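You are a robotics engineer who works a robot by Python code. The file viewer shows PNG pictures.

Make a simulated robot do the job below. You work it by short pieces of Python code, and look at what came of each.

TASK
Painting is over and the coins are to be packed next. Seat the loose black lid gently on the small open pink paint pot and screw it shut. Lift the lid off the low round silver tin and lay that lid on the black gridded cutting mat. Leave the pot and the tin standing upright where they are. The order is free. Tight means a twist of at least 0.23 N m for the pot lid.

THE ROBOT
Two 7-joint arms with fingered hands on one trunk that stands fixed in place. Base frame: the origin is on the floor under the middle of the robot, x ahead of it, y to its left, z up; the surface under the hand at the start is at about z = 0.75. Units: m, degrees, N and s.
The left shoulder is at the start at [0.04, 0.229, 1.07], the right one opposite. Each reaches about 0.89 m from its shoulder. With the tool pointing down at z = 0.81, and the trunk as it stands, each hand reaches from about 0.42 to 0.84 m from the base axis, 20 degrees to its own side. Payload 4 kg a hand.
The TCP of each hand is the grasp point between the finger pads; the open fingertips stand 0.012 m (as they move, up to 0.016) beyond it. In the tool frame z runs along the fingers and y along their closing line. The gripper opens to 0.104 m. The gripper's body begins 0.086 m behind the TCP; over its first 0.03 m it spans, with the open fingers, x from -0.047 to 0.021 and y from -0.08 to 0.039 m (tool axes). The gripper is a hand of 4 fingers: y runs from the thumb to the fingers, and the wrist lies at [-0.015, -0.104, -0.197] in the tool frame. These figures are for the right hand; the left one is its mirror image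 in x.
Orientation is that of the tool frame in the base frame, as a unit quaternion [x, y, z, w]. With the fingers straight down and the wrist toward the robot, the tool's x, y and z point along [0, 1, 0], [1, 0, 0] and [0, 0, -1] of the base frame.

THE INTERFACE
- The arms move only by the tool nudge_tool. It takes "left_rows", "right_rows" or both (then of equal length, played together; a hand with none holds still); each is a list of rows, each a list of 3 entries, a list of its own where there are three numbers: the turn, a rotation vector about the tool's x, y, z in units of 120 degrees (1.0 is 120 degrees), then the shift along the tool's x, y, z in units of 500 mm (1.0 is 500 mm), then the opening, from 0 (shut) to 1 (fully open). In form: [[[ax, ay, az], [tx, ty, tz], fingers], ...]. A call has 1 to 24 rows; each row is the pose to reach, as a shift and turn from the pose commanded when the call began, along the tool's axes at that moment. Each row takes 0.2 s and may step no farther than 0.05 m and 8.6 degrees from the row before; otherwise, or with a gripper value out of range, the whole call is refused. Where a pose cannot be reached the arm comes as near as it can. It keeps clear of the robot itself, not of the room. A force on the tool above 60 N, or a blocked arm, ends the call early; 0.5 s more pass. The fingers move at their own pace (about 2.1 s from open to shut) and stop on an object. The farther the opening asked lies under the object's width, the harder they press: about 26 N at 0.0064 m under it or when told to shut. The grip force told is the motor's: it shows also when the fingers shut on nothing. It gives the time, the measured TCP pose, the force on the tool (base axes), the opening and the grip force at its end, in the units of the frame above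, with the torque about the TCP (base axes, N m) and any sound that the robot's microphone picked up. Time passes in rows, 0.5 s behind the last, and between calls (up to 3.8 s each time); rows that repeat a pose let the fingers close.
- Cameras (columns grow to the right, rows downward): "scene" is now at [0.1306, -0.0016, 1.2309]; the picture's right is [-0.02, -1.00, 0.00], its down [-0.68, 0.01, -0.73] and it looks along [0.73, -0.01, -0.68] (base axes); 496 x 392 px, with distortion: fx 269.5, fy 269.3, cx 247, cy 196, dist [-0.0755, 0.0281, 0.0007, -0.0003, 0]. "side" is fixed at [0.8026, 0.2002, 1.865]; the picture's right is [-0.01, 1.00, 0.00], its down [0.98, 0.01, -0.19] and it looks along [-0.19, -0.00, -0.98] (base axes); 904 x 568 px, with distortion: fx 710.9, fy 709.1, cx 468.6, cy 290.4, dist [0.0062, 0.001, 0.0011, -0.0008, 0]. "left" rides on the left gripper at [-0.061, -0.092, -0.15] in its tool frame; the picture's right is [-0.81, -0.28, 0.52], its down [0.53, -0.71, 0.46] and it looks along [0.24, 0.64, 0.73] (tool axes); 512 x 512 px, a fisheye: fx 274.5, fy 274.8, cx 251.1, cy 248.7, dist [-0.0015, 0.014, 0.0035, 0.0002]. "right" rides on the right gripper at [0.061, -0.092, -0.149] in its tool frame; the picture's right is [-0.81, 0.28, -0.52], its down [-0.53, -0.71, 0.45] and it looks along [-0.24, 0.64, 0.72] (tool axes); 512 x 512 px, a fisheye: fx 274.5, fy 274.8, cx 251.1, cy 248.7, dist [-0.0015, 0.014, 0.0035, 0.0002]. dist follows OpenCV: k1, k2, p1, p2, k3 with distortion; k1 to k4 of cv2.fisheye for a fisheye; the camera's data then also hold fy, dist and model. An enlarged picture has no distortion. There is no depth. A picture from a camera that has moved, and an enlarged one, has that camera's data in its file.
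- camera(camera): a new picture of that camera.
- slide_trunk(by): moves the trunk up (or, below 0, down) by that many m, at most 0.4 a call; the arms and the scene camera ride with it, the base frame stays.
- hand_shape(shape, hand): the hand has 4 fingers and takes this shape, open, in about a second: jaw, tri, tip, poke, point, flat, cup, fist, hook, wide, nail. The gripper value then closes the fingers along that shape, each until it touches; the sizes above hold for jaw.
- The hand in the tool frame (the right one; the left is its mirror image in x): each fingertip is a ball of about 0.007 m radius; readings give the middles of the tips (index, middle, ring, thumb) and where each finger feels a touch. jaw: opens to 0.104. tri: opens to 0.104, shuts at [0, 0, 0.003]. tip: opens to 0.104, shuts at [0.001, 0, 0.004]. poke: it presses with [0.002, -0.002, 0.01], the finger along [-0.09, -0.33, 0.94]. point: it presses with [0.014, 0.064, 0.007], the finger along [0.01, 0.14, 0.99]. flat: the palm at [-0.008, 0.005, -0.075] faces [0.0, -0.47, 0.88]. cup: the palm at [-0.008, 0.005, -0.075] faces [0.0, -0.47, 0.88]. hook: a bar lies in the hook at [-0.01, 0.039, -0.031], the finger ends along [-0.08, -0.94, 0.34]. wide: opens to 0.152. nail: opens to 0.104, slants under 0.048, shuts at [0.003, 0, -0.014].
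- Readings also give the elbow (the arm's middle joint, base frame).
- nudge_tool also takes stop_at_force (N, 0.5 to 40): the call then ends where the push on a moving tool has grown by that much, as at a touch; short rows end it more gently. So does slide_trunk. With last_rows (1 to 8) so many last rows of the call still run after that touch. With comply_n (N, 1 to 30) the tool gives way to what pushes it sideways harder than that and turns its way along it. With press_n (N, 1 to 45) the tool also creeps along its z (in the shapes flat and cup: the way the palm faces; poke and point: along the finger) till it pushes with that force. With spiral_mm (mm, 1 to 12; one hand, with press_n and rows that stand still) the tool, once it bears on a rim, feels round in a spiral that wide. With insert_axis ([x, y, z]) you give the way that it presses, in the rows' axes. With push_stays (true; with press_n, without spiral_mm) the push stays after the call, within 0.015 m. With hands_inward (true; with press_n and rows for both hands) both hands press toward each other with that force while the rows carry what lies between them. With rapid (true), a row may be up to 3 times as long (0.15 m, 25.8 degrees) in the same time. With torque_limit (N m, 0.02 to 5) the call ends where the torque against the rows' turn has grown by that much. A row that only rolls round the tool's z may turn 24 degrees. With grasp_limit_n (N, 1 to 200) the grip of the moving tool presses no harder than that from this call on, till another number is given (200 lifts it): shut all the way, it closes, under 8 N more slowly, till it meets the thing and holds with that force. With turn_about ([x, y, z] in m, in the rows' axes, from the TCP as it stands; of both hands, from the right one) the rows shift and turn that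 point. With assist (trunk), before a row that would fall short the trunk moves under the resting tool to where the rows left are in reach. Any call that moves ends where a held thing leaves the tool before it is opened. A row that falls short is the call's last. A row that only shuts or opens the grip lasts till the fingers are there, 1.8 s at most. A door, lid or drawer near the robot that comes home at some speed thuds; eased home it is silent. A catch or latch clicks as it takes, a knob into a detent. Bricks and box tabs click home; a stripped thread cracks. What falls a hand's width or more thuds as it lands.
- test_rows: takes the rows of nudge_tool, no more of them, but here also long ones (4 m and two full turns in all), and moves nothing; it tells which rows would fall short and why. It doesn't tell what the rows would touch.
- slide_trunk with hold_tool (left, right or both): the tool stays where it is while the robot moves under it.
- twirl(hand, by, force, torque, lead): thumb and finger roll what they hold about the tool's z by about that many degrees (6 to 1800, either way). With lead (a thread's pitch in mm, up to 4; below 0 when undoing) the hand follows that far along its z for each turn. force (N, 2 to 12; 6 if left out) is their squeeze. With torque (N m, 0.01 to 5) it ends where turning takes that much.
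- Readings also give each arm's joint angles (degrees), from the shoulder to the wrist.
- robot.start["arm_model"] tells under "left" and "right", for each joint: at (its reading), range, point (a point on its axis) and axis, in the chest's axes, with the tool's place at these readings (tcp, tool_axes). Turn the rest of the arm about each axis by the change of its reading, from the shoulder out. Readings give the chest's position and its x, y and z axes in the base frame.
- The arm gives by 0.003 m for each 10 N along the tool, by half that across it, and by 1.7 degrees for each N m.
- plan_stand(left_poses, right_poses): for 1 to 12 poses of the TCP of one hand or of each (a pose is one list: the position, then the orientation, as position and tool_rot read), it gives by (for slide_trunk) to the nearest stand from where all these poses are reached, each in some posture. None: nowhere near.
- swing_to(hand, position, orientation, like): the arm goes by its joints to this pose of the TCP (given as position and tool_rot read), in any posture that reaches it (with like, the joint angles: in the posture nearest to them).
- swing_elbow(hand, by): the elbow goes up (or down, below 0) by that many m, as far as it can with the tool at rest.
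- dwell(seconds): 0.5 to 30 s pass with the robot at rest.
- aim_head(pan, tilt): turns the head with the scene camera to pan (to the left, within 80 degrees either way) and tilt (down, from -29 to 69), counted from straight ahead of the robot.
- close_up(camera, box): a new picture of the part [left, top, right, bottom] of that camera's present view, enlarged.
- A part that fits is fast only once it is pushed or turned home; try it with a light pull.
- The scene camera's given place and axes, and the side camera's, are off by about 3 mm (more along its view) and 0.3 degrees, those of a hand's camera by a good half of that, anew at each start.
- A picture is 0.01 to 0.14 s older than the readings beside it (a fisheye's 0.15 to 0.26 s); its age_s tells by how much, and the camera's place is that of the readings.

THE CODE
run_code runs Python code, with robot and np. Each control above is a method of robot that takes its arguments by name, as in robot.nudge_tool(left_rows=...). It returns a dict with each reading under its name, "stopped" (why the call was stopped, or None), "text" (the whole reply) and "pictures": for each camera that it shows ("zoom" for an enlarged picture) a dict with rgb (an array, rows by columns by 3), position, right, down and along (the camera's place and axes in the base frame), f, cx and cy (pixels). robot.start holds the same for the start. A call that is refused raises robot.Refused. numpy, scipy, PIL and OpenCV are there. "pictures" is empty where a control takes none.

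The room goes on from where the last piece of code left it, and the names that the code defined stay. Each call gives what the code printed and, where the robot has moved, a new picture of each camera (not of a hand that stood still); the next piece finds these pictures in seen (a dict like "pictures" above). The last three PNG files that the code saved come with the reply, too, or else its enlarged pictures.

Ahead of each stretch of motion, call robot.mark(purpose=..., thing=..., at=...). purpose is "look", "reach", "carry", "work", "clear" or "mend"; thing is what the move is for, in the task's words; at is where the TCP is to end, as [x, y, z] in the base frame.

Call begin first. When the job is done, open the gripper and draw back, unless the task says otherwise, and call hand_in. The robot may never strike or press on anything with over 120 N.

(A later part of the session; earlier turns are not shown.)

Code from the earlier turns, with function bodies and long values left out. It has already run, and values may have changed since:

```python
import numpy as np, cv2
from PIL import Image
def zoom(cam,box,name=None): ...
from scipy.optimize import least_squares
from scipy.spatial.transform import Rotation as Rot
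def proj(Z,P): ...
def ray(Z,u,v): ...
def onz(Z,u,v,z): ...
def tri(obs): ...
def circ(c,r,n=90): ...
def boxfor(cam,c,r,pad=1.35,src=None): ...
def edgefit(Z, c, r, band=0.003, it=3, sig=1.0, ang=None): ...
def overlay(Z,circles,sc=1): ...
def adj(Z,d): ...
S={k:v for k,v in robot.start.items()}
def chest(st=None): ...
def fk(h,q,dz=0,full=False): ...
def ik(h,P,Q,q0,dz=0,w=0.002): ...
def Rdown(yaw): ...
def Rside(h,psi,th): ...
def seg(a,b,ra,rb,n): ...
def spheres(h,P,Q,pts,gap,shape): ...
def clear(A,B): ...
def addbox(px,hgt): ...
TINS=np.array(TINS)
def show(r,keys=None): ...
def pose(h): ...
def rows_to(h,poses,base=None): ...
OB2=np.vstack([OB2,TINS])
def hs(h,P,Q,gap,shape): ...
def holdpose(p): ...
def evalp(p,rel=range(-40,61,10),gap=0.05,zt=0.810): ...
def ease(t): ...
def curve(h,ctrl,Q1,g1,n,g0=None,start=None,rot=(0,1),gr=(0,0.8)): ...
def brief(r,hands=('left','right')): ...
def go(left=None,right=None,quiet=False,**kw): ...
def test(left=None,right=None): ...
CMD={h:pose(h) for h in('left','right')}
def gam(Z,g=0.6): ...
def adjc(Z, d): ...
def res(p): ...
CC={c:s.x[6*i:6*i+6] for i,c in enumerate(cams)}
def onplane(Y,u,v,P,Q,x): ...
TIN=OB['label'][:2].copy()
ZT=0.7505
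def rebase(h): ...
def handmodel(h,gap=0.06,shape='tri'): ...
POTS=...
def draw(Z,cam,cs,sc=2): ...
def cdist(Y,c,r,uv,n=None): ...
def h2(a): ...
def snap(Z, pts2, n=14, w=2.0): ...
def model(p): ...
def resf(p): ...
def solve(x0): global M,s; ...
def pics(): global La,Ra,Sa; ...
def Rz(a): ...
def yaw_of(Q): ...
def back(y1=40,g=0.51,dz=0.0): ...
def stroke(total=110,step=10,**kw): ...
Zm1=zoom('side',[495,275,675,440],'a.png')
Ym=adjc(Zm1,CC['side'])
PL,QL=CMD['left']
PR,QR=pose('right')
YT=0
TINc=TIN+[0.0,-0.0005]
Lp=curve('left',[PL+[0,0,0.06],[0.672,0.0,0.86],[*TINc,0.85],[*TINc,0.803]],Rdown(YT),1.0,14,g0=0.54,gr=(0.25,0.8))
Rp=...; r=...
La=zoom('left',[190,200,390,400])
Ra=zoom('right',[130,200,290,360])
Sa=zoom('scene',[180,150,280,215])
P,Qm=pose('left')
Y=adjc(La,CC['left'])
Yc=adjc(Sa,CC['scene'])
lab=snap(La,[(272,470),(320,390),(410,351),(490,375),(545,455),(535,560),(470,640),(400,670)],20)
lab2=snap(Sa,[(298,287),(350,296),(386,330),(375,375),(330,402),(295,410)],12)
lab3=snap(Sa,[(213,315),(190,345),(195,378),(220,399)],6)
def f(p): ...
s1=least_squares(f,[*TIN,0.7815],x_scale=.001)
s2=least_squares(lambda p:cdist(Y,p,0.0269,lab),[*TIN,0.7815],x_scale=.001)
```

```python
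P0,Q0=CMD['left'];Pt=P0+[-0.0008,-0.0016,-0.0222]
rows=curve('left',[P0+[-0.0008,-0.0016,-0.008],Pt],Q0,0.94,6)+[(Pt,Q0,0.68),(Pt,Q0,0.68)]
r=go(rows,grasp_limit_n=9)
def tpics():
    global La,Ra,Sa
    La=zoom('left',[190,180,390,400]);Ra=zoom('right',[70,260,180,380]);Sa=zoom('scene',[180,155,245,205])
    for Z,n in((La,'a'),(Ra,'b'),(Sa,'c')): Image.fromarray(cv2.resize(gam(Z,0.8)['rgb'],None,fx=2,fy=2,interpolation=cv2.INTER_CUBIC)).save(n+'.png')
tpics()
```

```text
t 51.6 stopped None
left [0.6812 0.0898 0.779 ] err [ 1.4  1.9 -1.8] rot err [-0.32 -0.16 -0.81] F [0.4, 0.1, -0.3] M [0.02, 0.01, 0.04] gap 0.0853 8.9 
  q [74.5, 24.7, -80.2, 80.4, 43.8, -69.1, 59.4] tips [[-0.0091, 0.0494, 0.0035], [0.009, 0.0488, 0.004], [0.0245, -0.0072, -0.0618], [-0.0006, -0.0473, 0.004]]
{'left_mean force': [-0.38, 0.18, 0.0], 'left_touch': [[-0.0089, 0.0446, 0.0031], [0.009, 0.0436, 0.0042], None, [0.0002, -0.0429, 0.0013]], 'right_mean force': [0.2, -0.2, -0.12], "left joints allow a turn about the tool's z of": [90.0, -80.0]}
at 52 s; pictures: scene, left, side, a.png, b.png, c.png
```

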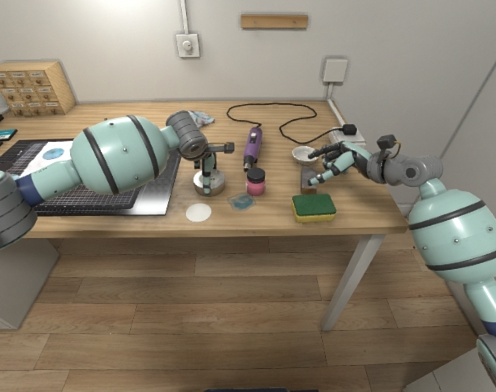

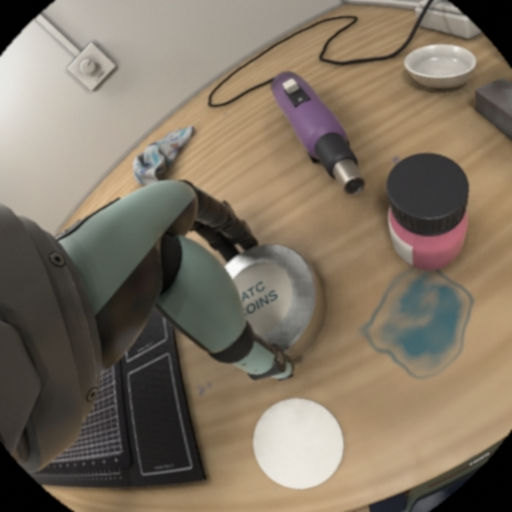

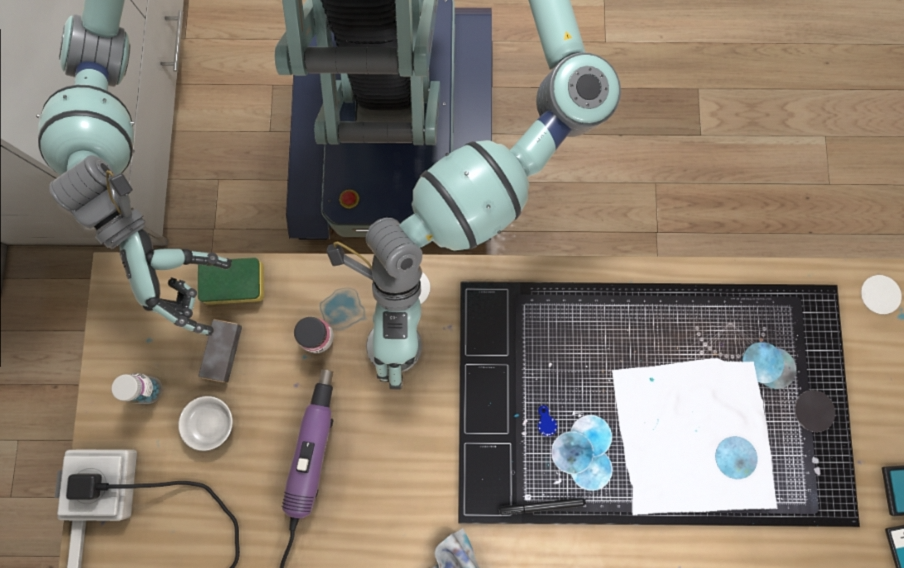

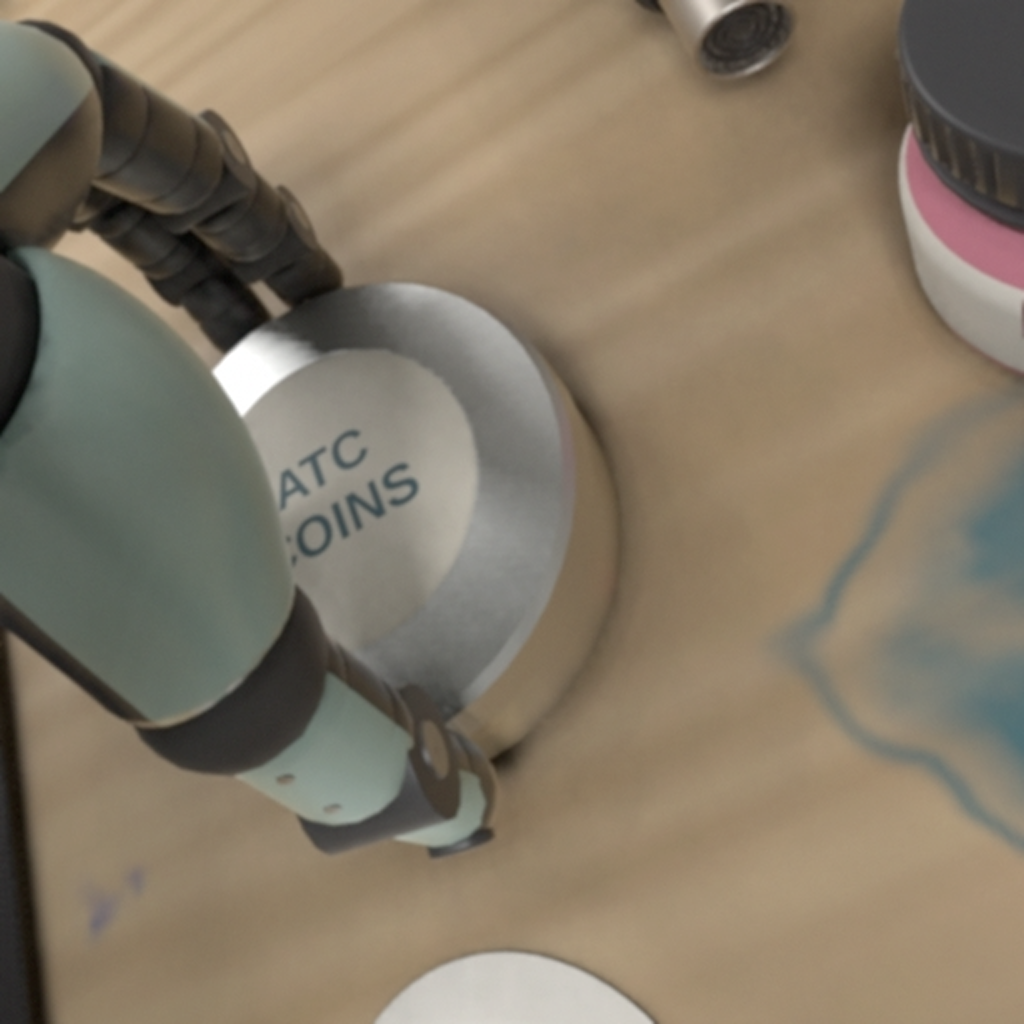

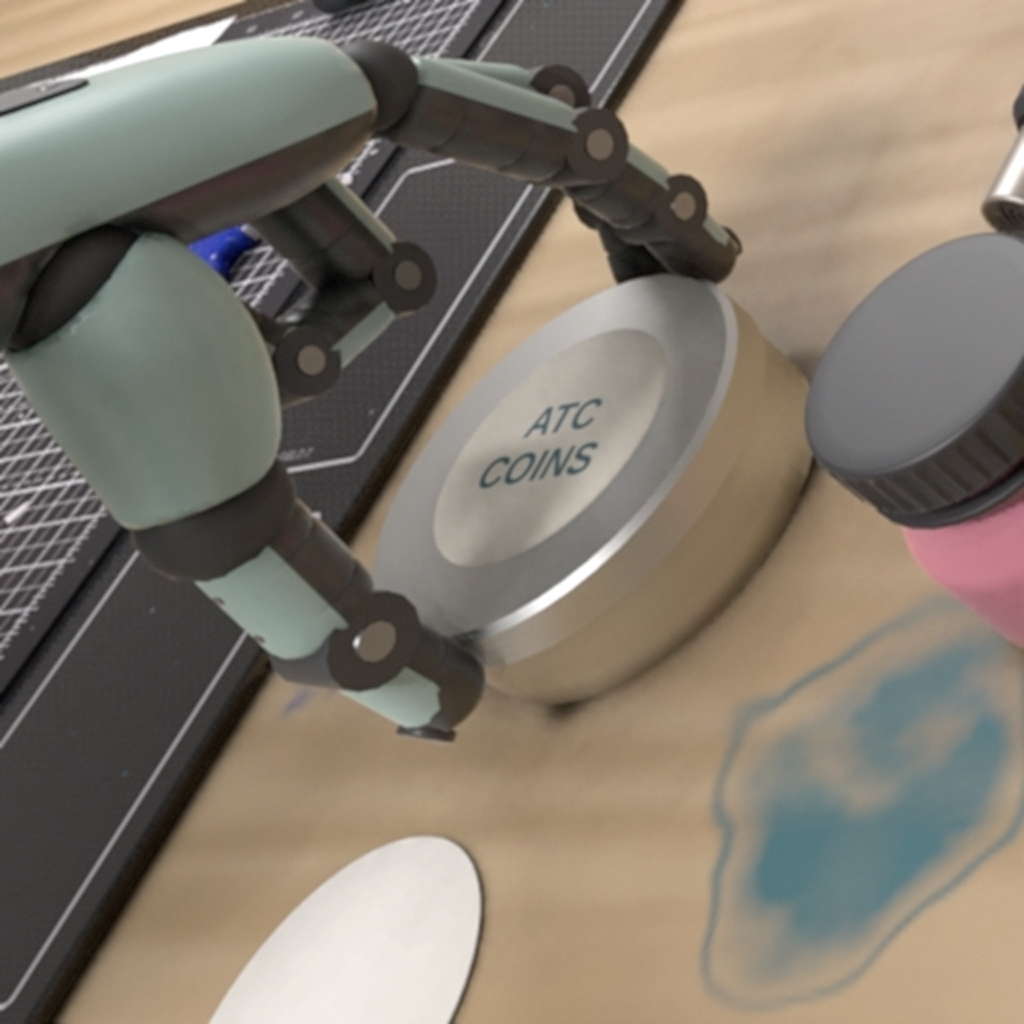

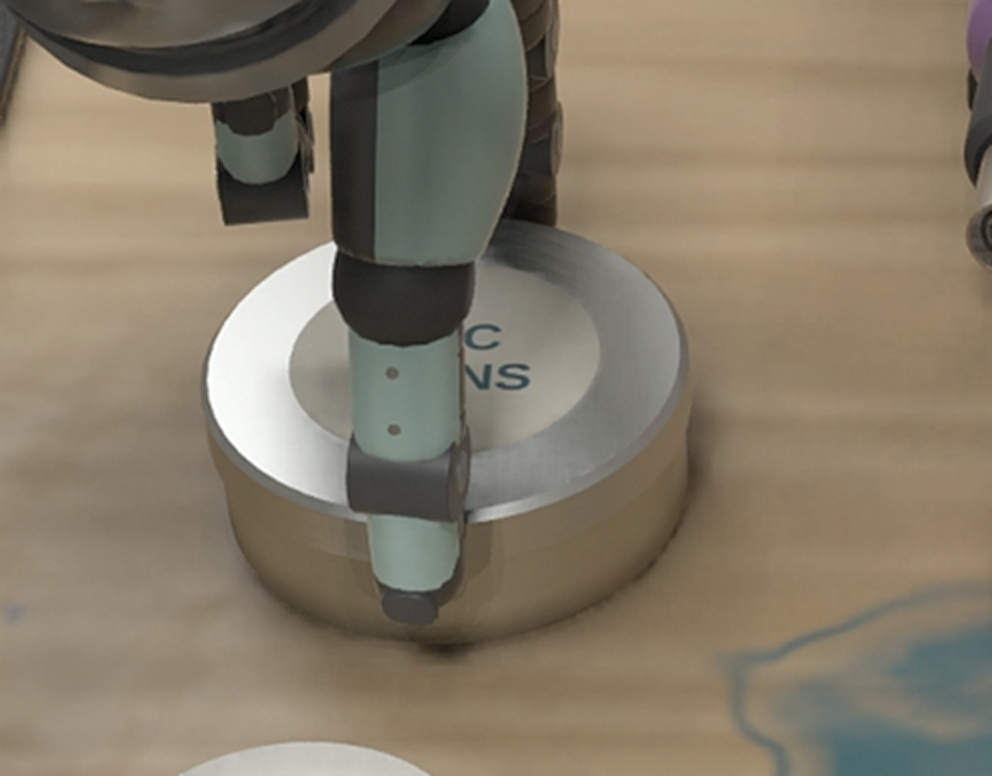

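```python
Sa0=Sa;Ra0=Ra
robot.mark(purpose='work',thing='lid of the silver tin',at=list(map(float,Pt+[0,0,0.007])))
rows=[(Pt+[0,0,z/1000],Q0,0.68) for z in(1,2.5,4,5.5,7)]
r=go(rows);tpics()
```

```text
t 52.9 stopped None
left [0.6815 0.0872 0.7871] err [ 1.7 -0.7 -0.7] rot err [-0.24 -0.08 -0.81] F [0.3, -0.4, 0.0] M [0.0, 0.0, -0.02] gap 0.0853 9.5 
  q [75.0, 24.6, -79.8, 80.5, 44.2, -69.8, 59.2] tips [[-0.0091, 0.0494, 0.0035], [0.009, 0.0488, 0.004], [0.025, -0.005, -0.0641], [-0.0006, -0.0473, 0.004]]
{'left_touch': [[-0.0097, 0.044, 0.003], [0.0097, 0.0439, 0.0043], None, [0.0001, -0.0427, 0.0008]], "left joints allow a turn about the tool's z of": [90.0, -80.0]}
at 53 s; pictures: scene, left, side, a.png, b.png, c.png
```

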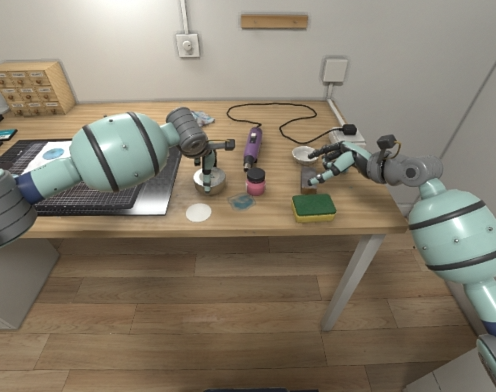

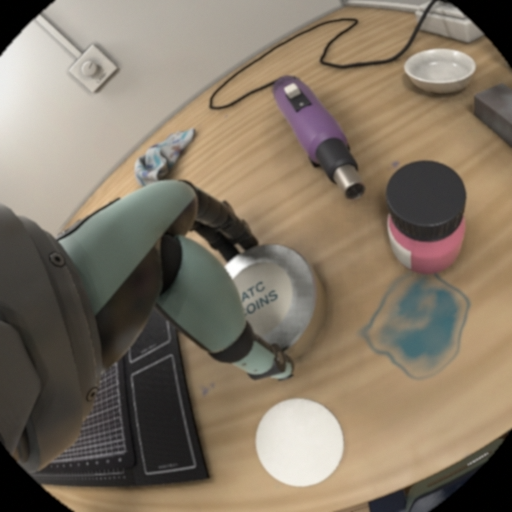

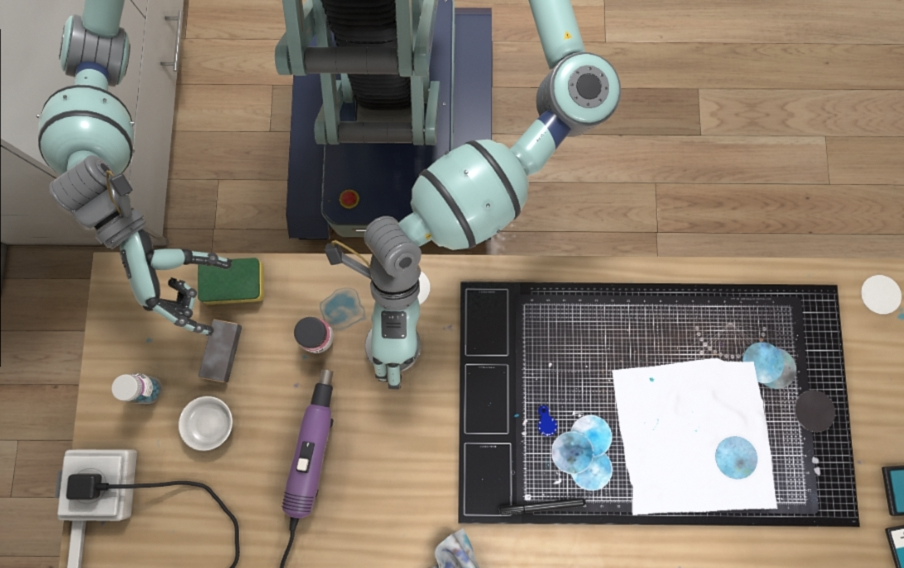

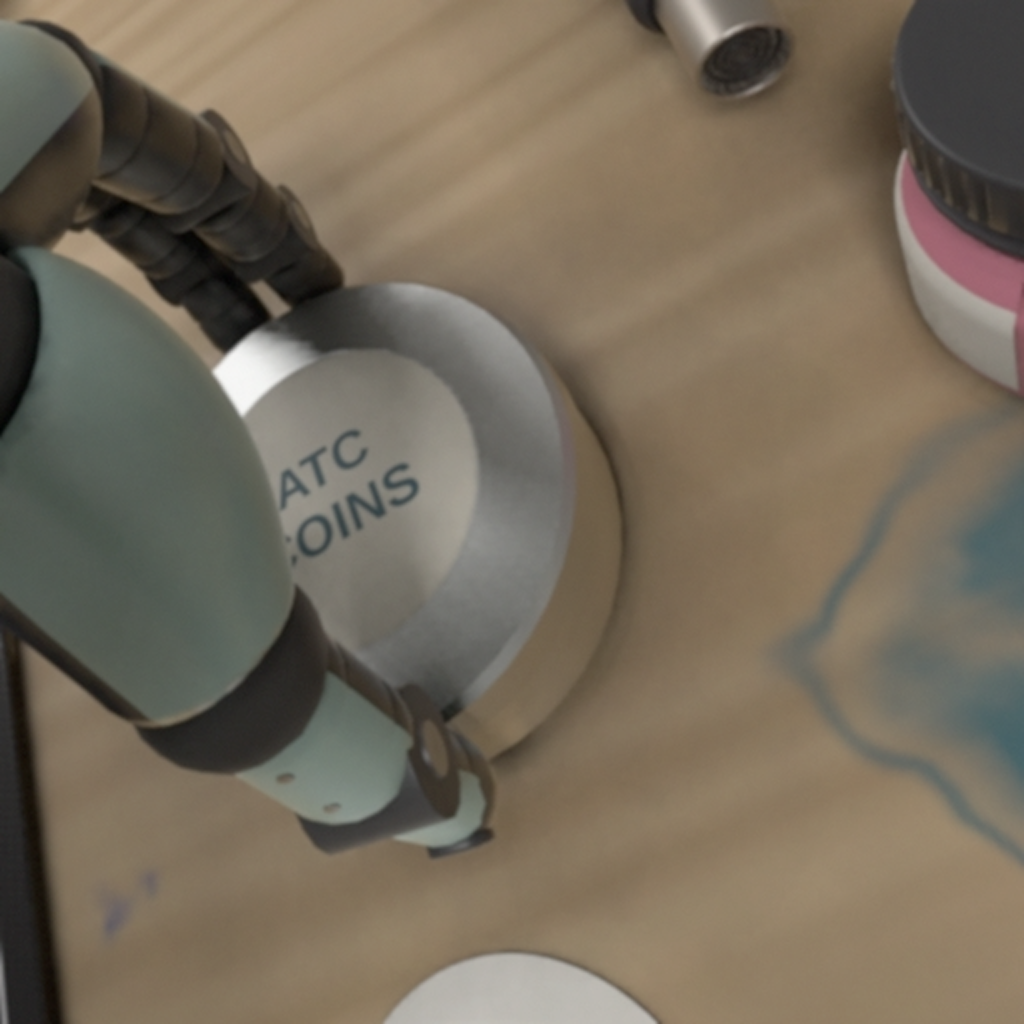

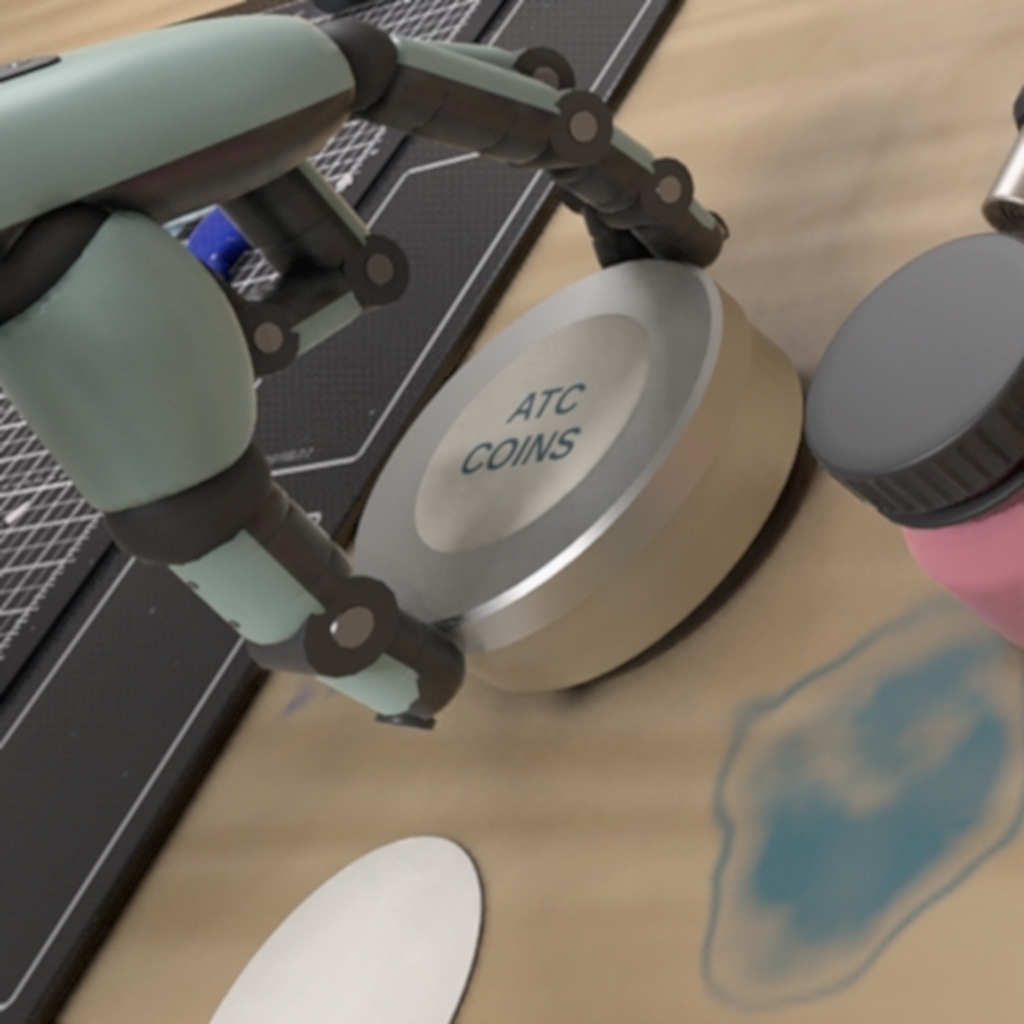

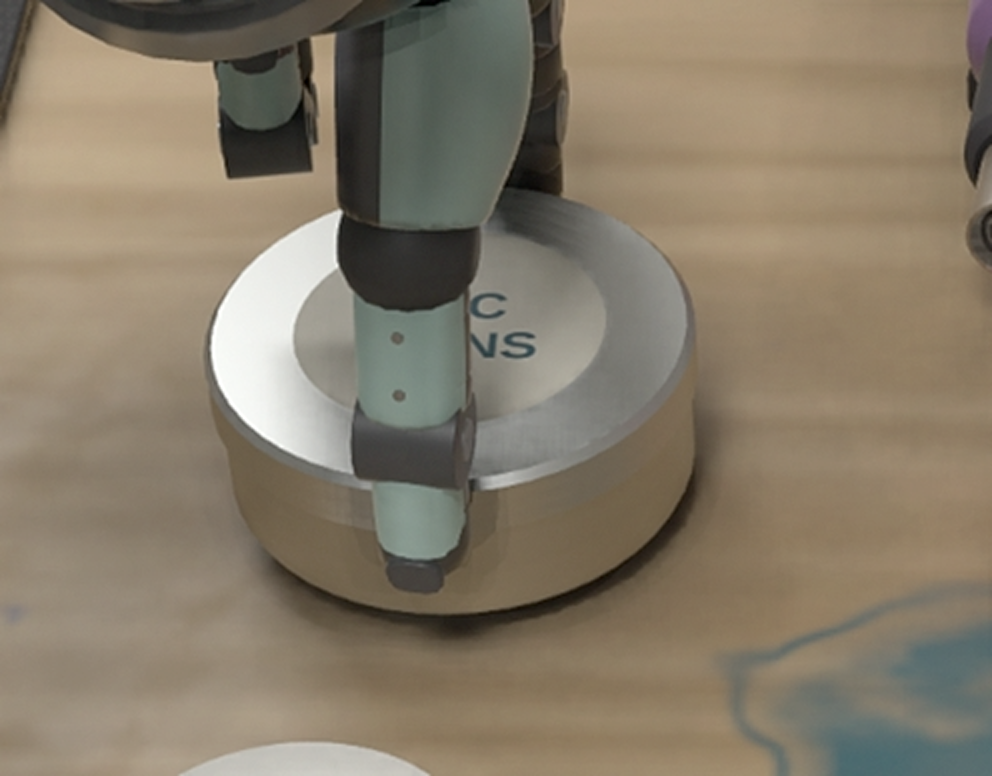

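```python
TIN=np.array([0.6812,0.0890]);POT2=np.array([0.6665,-0.0335])
POTS=np.array([np.r_[p,0.0] for z,r in((0.005,.026),(0.017,.026),(0.029,.026),(0.042,.0235),(0.05,.023),(0.06,.023),(0.06,.012)) for p in circ([*POT2,ZT+z],r,48)])
LIDS=np.array([np.r_[p,0.0] for z in np.arange(0.0195,0.06,0.004) for p in circ([*TIN,ZT+z],0.0428,120)])
BODY=np.array([np.r_[p,0.0] for z in (0.002,0.008,0.014,0.019) for p in circ([*TIN,ZT+z],0.041,120)])
OB3=OB2[:-len(TINS)]
def tinhold(psi,th,hh,back):
    Q=Rside('right',psi,th);d=np.array([np.cos(np.radians(psi)),np.sin(np.radians(psi)),0])
    return np.r_[TIN,ZT+hh/1000]-Q[:,2]*0.0035-d*back/1000,Q
qL={};
for yaw in(0,-20,-30,-45,-60):
    q,e=ik('left',np.r_[TIN,0.78],Rdown(yaw),np.array(S['left_joint angles']),w=.02);qL[yaw]=q
for psi,th,hh,back in((30,47,11,21),(40,47,11,21),(45,45,10,22),(45,47,11,21),(45,50,12,20),(45,50,12,17),(45,52,13,19),(50,47,11,21),(40,50,12,20),(35,50,12,20)):
    P,Q=tinhold(psi,th,hh,back);gap=2*np.sqrt(0.0475**2-(back/1000)**2)-0.014
    q,e=ik('right',P,Q,np.array(S['right_joint angles']),w=.02);B=spheres('right',*fk('right',q,full=True),gap,'tip');over=B[B[:,0]+B[:,3]>0.532]
    act=np.r_[0:12,36:47]
    print(psi,th,hh,back,np.round(q),round(e,1),'table',int(1000*((over[:,2]-over[:,3]).min()-ZT)),'curl-tin',int(1000*clear(B[12:36],np.vstack([LIDS,BODY]))[0]),'act-lid',int(1000*clear(B[act],LIDS)[0]),'pot',int(1000*clear(B,POTS)[0]),'obst',int(1000*clear(B,OB3)[0]),
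      {y:int(1000*clear(B,spheres('left',*fk('left',qq,full=True),0.085,'tri'))[0]) for y,qq in qL.items()})
```

```text
30 47 11 21 [ 39. -11. -47.  73. -29. -80. 124.] 0.0 table 4 curl-tin 1 act-lid 0 pot 27 obst 48 {0: -4, -20: -5, -30: -6, -45: -7, -60: 0}
40 47 11 21 [ 35.  -9. -41.  78. -26. -72. 111.] 0.0 table 4 curl-tin 1 act-lid 0 pot 20 obst 42 {0: -2, -20: -6, -30: -2, -45: -5, -60: -3}
45 45 10 22 [ 35.  -8. -39.  79. -21. -70. 104.] 0.0 table 3 curl-tin 2 act-lid 0 pot 13 obst 39 {0: -4, -20: -3, -30: -9, -45: -4, -60: -6}
45 47 11 21 [ 34.  -8. -38.  80. -23. -68. 104.] 0.0 table 4 curl-tin 1 act-lid 0 pot 13 obst 39 {0: -4, -20: -4, -30: -7, -45: 0, -60: -6}
45 50 12 20 [ 32.  -9. -36.  81. -25. -64. 105.] 0.0 table 3 curl-tin 1 act-lid 0 pot 14 obst 39 {0: -3, -20: -4, -30: -2, -45: 2, -60: -7}
45 50 12 17 [ 32.  -9. -36.  80. -25. -64. 105.] 0.0 table 3 curl-tin -1 act-lid 0 pot 14 obst 39 {0: -4, -20: -6, -30: -4, -45: 0, -60: -9}
45 52 13 19 [ 30.  -9. -35.  81. -26. -62. 105.] 0.0 table 2 curl-tin 1 act-lid 0 pot 14 obst 39 {0: -4, -20: -5, -30: 0, -45: 1, -60: -8}
50 47 11 21 [ 33.  -8. -35.  81. -18. -64.  97.] 0.0 table 4 curl-tin 1 act-lid 0 pot 6 obst 37 {0: -5, -20: -2, -30: -8, -45: 0, -60: -9}
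40 50 12 20 [ 33.  -9. -40.  79. -28. -69. 112.] 0.0 table 3 curl-tin 1 act-lid 0 pot 20 obst 42 {0: -2, -20: -6, -30: -1, -45: 1, -60: -4}
35 50 12 20 [ 35. -10. -43.  76. -30. -73. 119.] 0.0 table 3 curl-tin 1 act-lid 0 pot 25 obst 44 {0: 0, -20: -6, -30: -4, -45: -2, -60: -1}
at 53 s; pictures: none, as the robot has not moved
```

```python
names=[]
for f_ in 'imr': names+=[f_+'prox']*5+[f_+'mid']*4+[f_+'dist']*3
names+=['tbase']*3+['tprox']*5+['tdist']*3+['palm']*15+['wrist']*4+['cam']*3
def Lpose(yaw,tilt=0,up=0):
    Q=Rdown(yaw)@Rot.from_rotvec([0,np.radians(tilt),0]).as_matrix()
    return np.r_[TIN,ZT+0.026+up]-Q[:,2]*0.0035,Q
for psi,th,hh,back in((25,50,12,21),(35,50,12,21),(45,50,12,21),(45,52,12.5,22)):
    P,Q=tinhold(psi,th,hh,back);gap=2*np.sqrt(0.0465**2-(back/1000)**2)-0.014;B=hs('right',P,Q,gap,'tip')
    for yaw in(10,0,-10,-40,-45,-50,-60):
        out=[]
        for tilt in(0,12):
            d,i,j=min(clear(B,hs('left',*Lpose(yaw,tilt,up),0.085,'tri')) for up in(0,0.008,0.016,0.024));out.append((round(1000*d),names[i],names[j]))
        print(psi,th,yaw,out)
print(Lpose(-45,12)[1][:,2])
```

```text
25 50 10 [(2, 'mdist', 'tdist'), (0, 'mdist', 'tdist')]
25 50 0 [(5, 'tbase', 'tprox'), (6, 'tbase', 'tprox')]
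25 50 -10 [(0, 'tprox', 'tdist'), (1, 'tprox', 'tdist')]
25 50 -40 [(-4, 'tdist', 'tdist'), (-4, 'tdist', 'tdist')]
25 50 -45 [(-1, 'tdist', 'tdist'), (-1, 'tdist', 'tdist')]
25 50 -50 [(-2, 'cam', 'cam'), (-3, 'cam', 'cam')]
25 50 -60 [(2, 'cam', 'cam'), (-26, 'cam', 'cam')]
35 50 10 [(5, 'tbase', 'tprox'), (6, 'tbase', 'tprox')]
35 50 0 [(0, 'tprox', 'tdist'), (1, 'tprox', 'tdist')]
35 50 -10 [(-4, 'tprox', 'tdist'), (-4, 'tprox', 'tdist')]
35 50 -40 [(-2, 'cam', 'cam'), (-3, 'cam', 'cam')]
35 50 -45 [(-2, 'cam', 'cam'), (-15, 'cam', 'cam')]
35 50 -50 [(2, 'cam', 'cam'), (-26, 'cam', 'cam')]
35 50 -60 [(0, 'idist', 'idist'), (-17, 'cam', 'cam')]
45 50 10 [(0, 'tprox', 'tdist'), (1, 'tprox', 'tdist')]
45 50 0 [(-4, 'tprox', 'tdist'), (-4, 'tprox', 'tdist')]
45 50 -10 [(-7, 'tdist', 'tdist'), (-7, 'tdist', 'tdist')]
45 50 -40 [(2, 'cam', 'cam'), (-26, 'cam', 'cam')]
45 50 -45 [(4, 'idist', 'idist'), (-27, 'cam', 'cam')]
45 50 -50 [(0, 'idist', 'idist'), (-17, 'cam', 'cam')]
45 50 -60 [(-7, 'idist', 'idist'), (-8, 'idist', 'idist')]
45 52 10 [(1, 'tprox', 'tdist'), (1, 'tprox', 'tdist')]
45 52 0 [(-4, 'tprox', 'tdist'), (-4, 'tprox', 'tdist')]
45 52 -10 [(-7, 'tdist', 'tdist'), (-7, 'tdist', 'tdist')]
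45 52 -40 [(9, 'idist', 'idist'), (-23, 'cam', 'cam')]
45 52 -45 [(5, 'idist', 'idist'), (-21, 'cam', 'cam')]
45 52 -50 [(1, 'idist', 'idist'), (-11, 'cam', 'cam')]
45 52 -60 [(-6, 'idist', 'idist'), (-7, 'idist', 'idist')]
[ 0.147   0.147  -0.9781]
at 53 s; pictures: none, as the robot has not moved
```

```python
for psi,th,hh,back in((42,51,11.8,20.5),(45,51,11.8,20.5),(47,51,11.8,20.5)):
    P,Q=tinhold(psi,th,hh,back);gap=2*np.sqrt(0.0465**2-(back/1000)**2)-0.014;B=hs('right',P,Q,gap,'tip');Bo=hs('right',P,Q,0.085,'tip')
    print(psi,'table',round(1000*((B[:,2]-B[:,3]).min()-ZT),1),'curl',round(1000*clear(B[12:36],np.vstack([LIDS,BODY]))[0],1),'pot',round(1000*clear(Bo,POTS)[0]))
    for yaw in(-32,-36,-40,-44):
        out=[]
        for tilt in(0,-6,-10):
            d,i,j=min(clear(B,hs('left',*Lpose(yaw,tilt,up),0.085,'tri')) for up in(0,0.008,0.016,0.024));out.append((round(1000*d),names[i],names[j],round(1000*clear(Bo,hs('left',*Lpose(yaw,tilt,0),0.085,'tri'))[0])))
        print('  ',yaw,out)
```

```text
42 table 2.3 curl 2.4 pot 18
   -32 [(0, 'cam', 'cam', 0), (2, 'tdist', 'tdist', 2), (2, 'tdist', 'tdist', 2)]
   -36 [(0, 'cam', 'cam', 0), (5, 'tdist', 'tdist', 4), (5, 'tdist', 'tdist', 4)]
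   -40 [(2, 'cam', 'cam', 2), (7, 'tdist', 'tdist', 6), (7, 'tdist', 'tdist', 6)]
   -44 [(6, 'cam', 'cam', 5), (7, 'idist', 'idist', 6), (7, 'idist', 'idist', 6)]
45 table 2.3 curl 2.4 pot 14
   -32 [(0, 'cam', 'cam', 0), (5, 'tdist', 'tdist', 3), (5, 'tdist', 'tdist', 3)]
   -36 [(1, 'cam', 'cam', 1), (7, 'tdist', 'tdist', 6), (7, 'tdist', 'tdist', 6)]
   -40 [(5, 'cam', 'cam', 5), (8, 'idist', 'idist', 7), (8, 'idist', 'idist', 7)]
   -44 [(4, 'idist', 'idist', 3), (5, 'idist', 'idist', 4), (5, 'idist', 'idist', 4)]
47 table 2.3 curl 2.3 pot 11
   -32 [(0, 'cam', 'cam', 0), (6, 'tdist', 'tdist', 4), (6, 'tdist', 'tdist', 4)]
   -36 [(3, 'cam', 'cam', 3), (8, 'tdist', 'tdist', 7), (8, 'tdist', 'tdist', 7)]
   -40 [(6, 'idist', 'idist', 5), (6, 'idist', 'idist', 5), (7, 'idist', 'idist', 6)]
   -44 [(3, 'idist', 'idist', 2), (3, 'idist', 'idist', 2), (4, 'idist', 'idist', 3)]
at 53 s; pictures: none, as the robot has not moved
```

```python
from scipy.optimize import minimize
PH2,QH2=tinhold(45,51,11.8,20.5);PL2,QL2=Lpose(-39,-7)
qq,e=ik('left',PL2,QL2,np.array(S['left_joint angles']),w=.02);LS=spheres('left',*fk('left',qq,full=True),0.09,'tri')
TINALL=np.array([np.r_[p,0.0] for z,r_ in((0.004,.041),(0.012,.041),(0.0195,.0428),(0.026,.0428),(0.032,.0428),(0.032,.03)) for p in circ([*TIN,ZT+z],r_,72)])
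hm=handmodel('right',0.088,'tip')
def cl(P,Q):
    B=np.c_[hm[:,:3]@Q.T+P,hm[:,3]]
    return np.array([clear(B,LS)[0],clear(B,POTS)[0],clear(B,TINALL)[0],clear(B,OB3[::3])[0],(B[:,2]-B[:,3]).min()-ZT])*1000
for d in([-0.01,-0.005,0.006],[-0.02,-0.008,0.01],[-0.03,-0.012,0.012],[-0.04,-0.015,0.015],[-0.06,-0.025,0.018],[-0.08,-0.04,0.025],[-0.03,-0.02,0.015],[-0.05,-0.03,0.02],[-0.10,-0.06,0.03],[-0.12,-0.10,0.05]):
    print(d,np.round(cl(PH2+d,QH2)))
PRE2=PH2+[-0.035,-0.014,0.013]
CMD['right']=pose('right')
Rp=curve('right',[[0.53,-0.13,0.87],[0.50,0.0,0.81],PRE2],QH2,0.85,18,rot=(0,0.75))
q=np.array(S['right_joint angles'])
for P,Q,g in Rp:
    q,e=ik('right',P,Q,q,w=.02);B=spheres('right',*fk('right',q,full=True),0.088,'tip')
    print(np.round(P,3),np.round(cl(P,Q)),round(1000*clear(B[-12:],LS)[0]),round(e,1),np.round(q))
P0,Q0=CMD['left']
Lp=curve('left',[PL2],QL2,1.0,10,g0=1.0);Lp+=[Lp[-1]]*8
test(Lp,Rp);test(Lp+[Lp[-1]],Rp+[(PH2,QH2,0.8)])
```

```text
[-0.01, -0.005, 0.006] [14. 16.  7. 47.  8.]
[-0.02, -0.008, 0.01] [22. 16.  8. 53. 12.]
[-0.03, -0.012, 0.012] [33. 15. 13. 59. 14.]
[-0.04, -0.015, 0.015] [43. 17. 17. 66. 17.]
[-0.06, -0.025, 0.018] [65. 19. 34. 81. 20.]
[-0.08, -0.04, 0.025] [90. 22. 57. 78. 27.]
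[-0.03, -0.02, 0.015] [37.  8. 21. 55. 17.]
[-0.05, -0.03, 0.02] [59.  9. 35. 70. 22.]
[-0.1, -0.06, 0.03] [117.  34.  85.  67.  32.]
[-0.12, -0.1, 0.05] [156.  57. 132.  47.  52.]
[ 0.619 -0.16   0.858] [214. 112. 219.  63.  91.] 338 0.0 [ 28.  30. -14. 102.  56. -58.  52.]
[ 0.613 -0.158  0.859] [214. 112. 218.  63.  92.] 338 0.0 [ 27.  30. -14. 104.  53. -59.  55.]
[ 0.603 -0.154  0.859] [214. 110. 217.  62.  93.] 338 0.0 [ 25.  29. -13. 108.  48. -60.  59.]
[ 0.592 -0.146  0.859] [214. 107. 214.  62.  93.] 338 0.0 [ 23.  28. -13. 113.  42. -62.  65.]
[ 0.578 -0.136  0.858] [211. 104. 209.  61.  92.] 338 0.0 [ 21.  26. -14. 117.  34. -65.  70.]
[ 0.566 -0.122  0.855] [207.  98. 201.  59.  90.] 328 0.0 [ 19.  22. -15. 122.  26. -68.  75.]
[ 0.554 -0.104  0.85 ] [200.  91. 191.  55.  85.] 310 0.0 [ 17.  19. -18. 125.  16. -72.  79.]
[ 0.546 -0.084  0.843] [187.  82. 177.  49.  79.] 290 0.0 [ 16.  14. -21. 126.   6. -75.  82.]
[ 0.543 -0.062  0.834] [173.  71. 160.  42.  71.] 268 0.0 [ 15.  10. -25. 126.  -3. -77.  86.]
[ 0.544 -0.039  0.825] [160.  59. 140.  44.  62.] 244 0.0 [ 15.   6. -29. 123. -11. -78.  88.]
[ 0.55  -0.016  0.815] [145.  48. 118.  54.  52.] 220 0.0 [ 15.   2. -32. 119. -18. -77.  91.]
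[0.561 0.004 0.805] [126.  37.  95.  65.  43.] 197 0.0 [ 16.  -1. -34. 114. -22. -76.  94.]
[0.575 0.021 0.797] [104.  27.  73.  73.  35.] 174 0.0 [ 18.  -3. -35. 109. -25. -75.  96.]
[0.591 0.035 0.79 ] [83. 20. 52. 80. 28.] 155 0.0 [ 20.  -5. -35. 104. -26. -73.  97.]
[0.606 0.046 0.784] [65. 17. 35. 80. 22.] 138 0.0 [ 22.  -6. -35.  99. -26. -71.  98.]
[0.618 0.053 0.781] [51. 16. 24. 70. 18.] 125 0.0 [ 23.  -7. -35.  95. -26. -69.  99.]
[0.627 0.057 0.778] [41. 16. 17. 64. 16.] 117 0.0 [ 25.  -8. -35.  93. -26. -68. 100.]
[0.63  0.059 0.778] [38. 15. 15. 62. 15.] 114 0.0 [ 25.  -8. -34.  92. -26. -67. 100.]
every row is in reach
every row is in reach
at 53 s; pictures: scene, side
```

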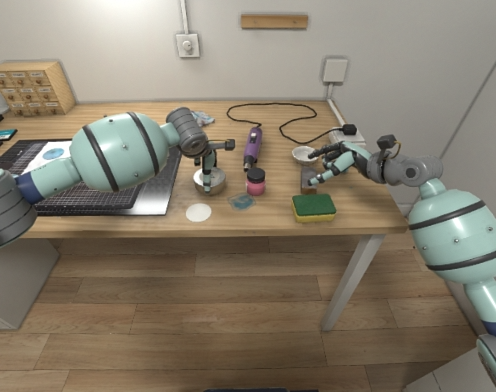

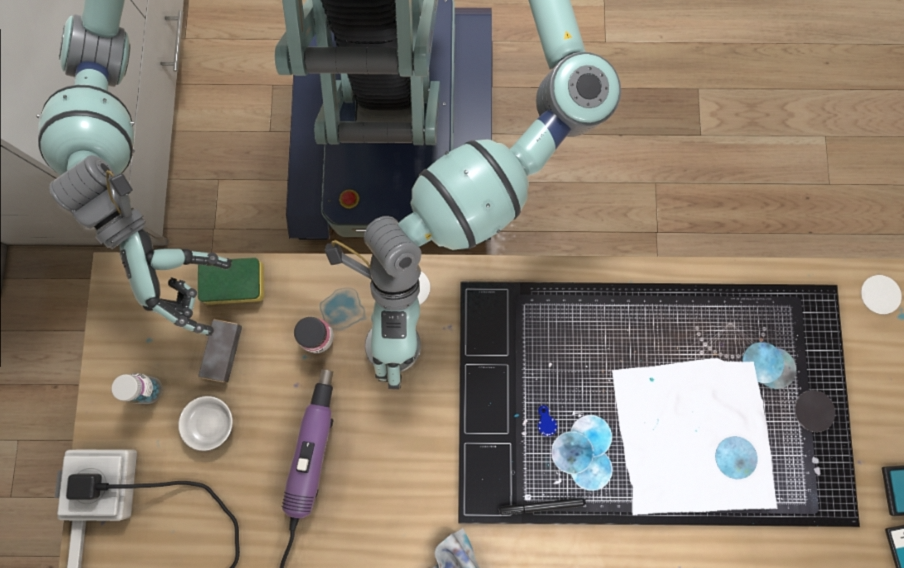

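```python
robot.mark(purpose='mend',thing='silver tin',at=list(map(float,PH2)))
P0,Q0=CMD['left']
r=go([(Pt+[0,0,z/1000],Q0,0.68) for z in(5,2.5,1,0.3)]+[(Pt+[0,0,0.0003],Q0,0.98)])
if not r['stopped']:
    PL2c=Pt+[0.0007,0,0.001]-(QL2[:,2]-Q0[:,2])*0.0035
    Lp=curve('left',[PL2c],QL2,0.98,10,g0=0.98);Lp+=[(PL2c,QL2,g) for g in(0.96,0.94,0.92,0.9,0.9,0.9,0.9,0.9)]
    r=go(Lp,Rp)
def tpics():
    global La,Ra,Sa
    La=zoom('left',[190,170,450,430]);Ra=zoom('right',[110,200,320,430]);Sa=zoom('scene',[175,145,275,220])
    for Z,n in((La,'a'),(Ra,'b'),(Sa,'c')): Image.fromarray(cv2.resize(gam(Z,0.8)['rgb'],None,fx=2,fy=2,interpolation=cv2.INTER_CUBIC)).save(n+'.png')
tpics()
```

```text
t 58.8 stopped None
left [0.6804 0.0884 0.7802] err [ 0.6  0.5 -0.9] rot err [-0.32 -0.16 -0.81] F [-0.1, -0.4, -1.0] M [-0.01, -0.01, -0.01] gap 0.0964 0.1 
  q [74.4, 24.6, -80.0, 80.4, 43.7, -69.3, 59.4] tips [[-0.0094, 0.0552, 0.0042], [0.0092, 0.0573, 0.0039], [0.0252, -0.0063, -0.0561], [0.0005, -0.0596, 0.002]]
{"left joints allow a turn about the tool's z of": [90.0, -80.0]}
t 62.7 stopped None
left [0.6809 0.0896 0.781 ] err [ 0.1  1.4 -0.8] rot err [-0.04 -0.18 -0.58] F [0.9, -0.3, 0.2] M [0.01, 0.0, 0.01] gap 0.0921 0.1 
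  q [72.8, 27.3, -74.1, 68.3, 80.0, -53.8, -1.1] tips [[-0.0088, 0.0539, 0.0045], [0.0086, 0.0542, 0.0042], [0.0252, -0.0063, -0.0561], [0.0, -0.0548, 0.0032]]
right [0.6295 0.059  0.7786] err [-0.3  0.4  1.1] rot err [ 0.05 -0.   -0.04] F [1.1, 0.6, -0.7] M [-0.03, 0.01, -0.03] gap 0.0881 0.0 
  q [33.7, 2.5, -49.2, 94.6, -18.6, -74.8, 115.1] tips [[-0.0003, 0.0511, 0.0038], [-0.0089, -0.0041, -0.0471], [-0.0252, -0.0069, -0.0566], [-0.0001, -0.052, 0.0029]]
{"left joints allow a turn about the tool's z of": [40.0, -110.0], "right joints allow a turn about the tool's z of": [110.0, -360.0]}
at 63 s; pictures: scene, right, left, side, a.png, b.png, c.png
```

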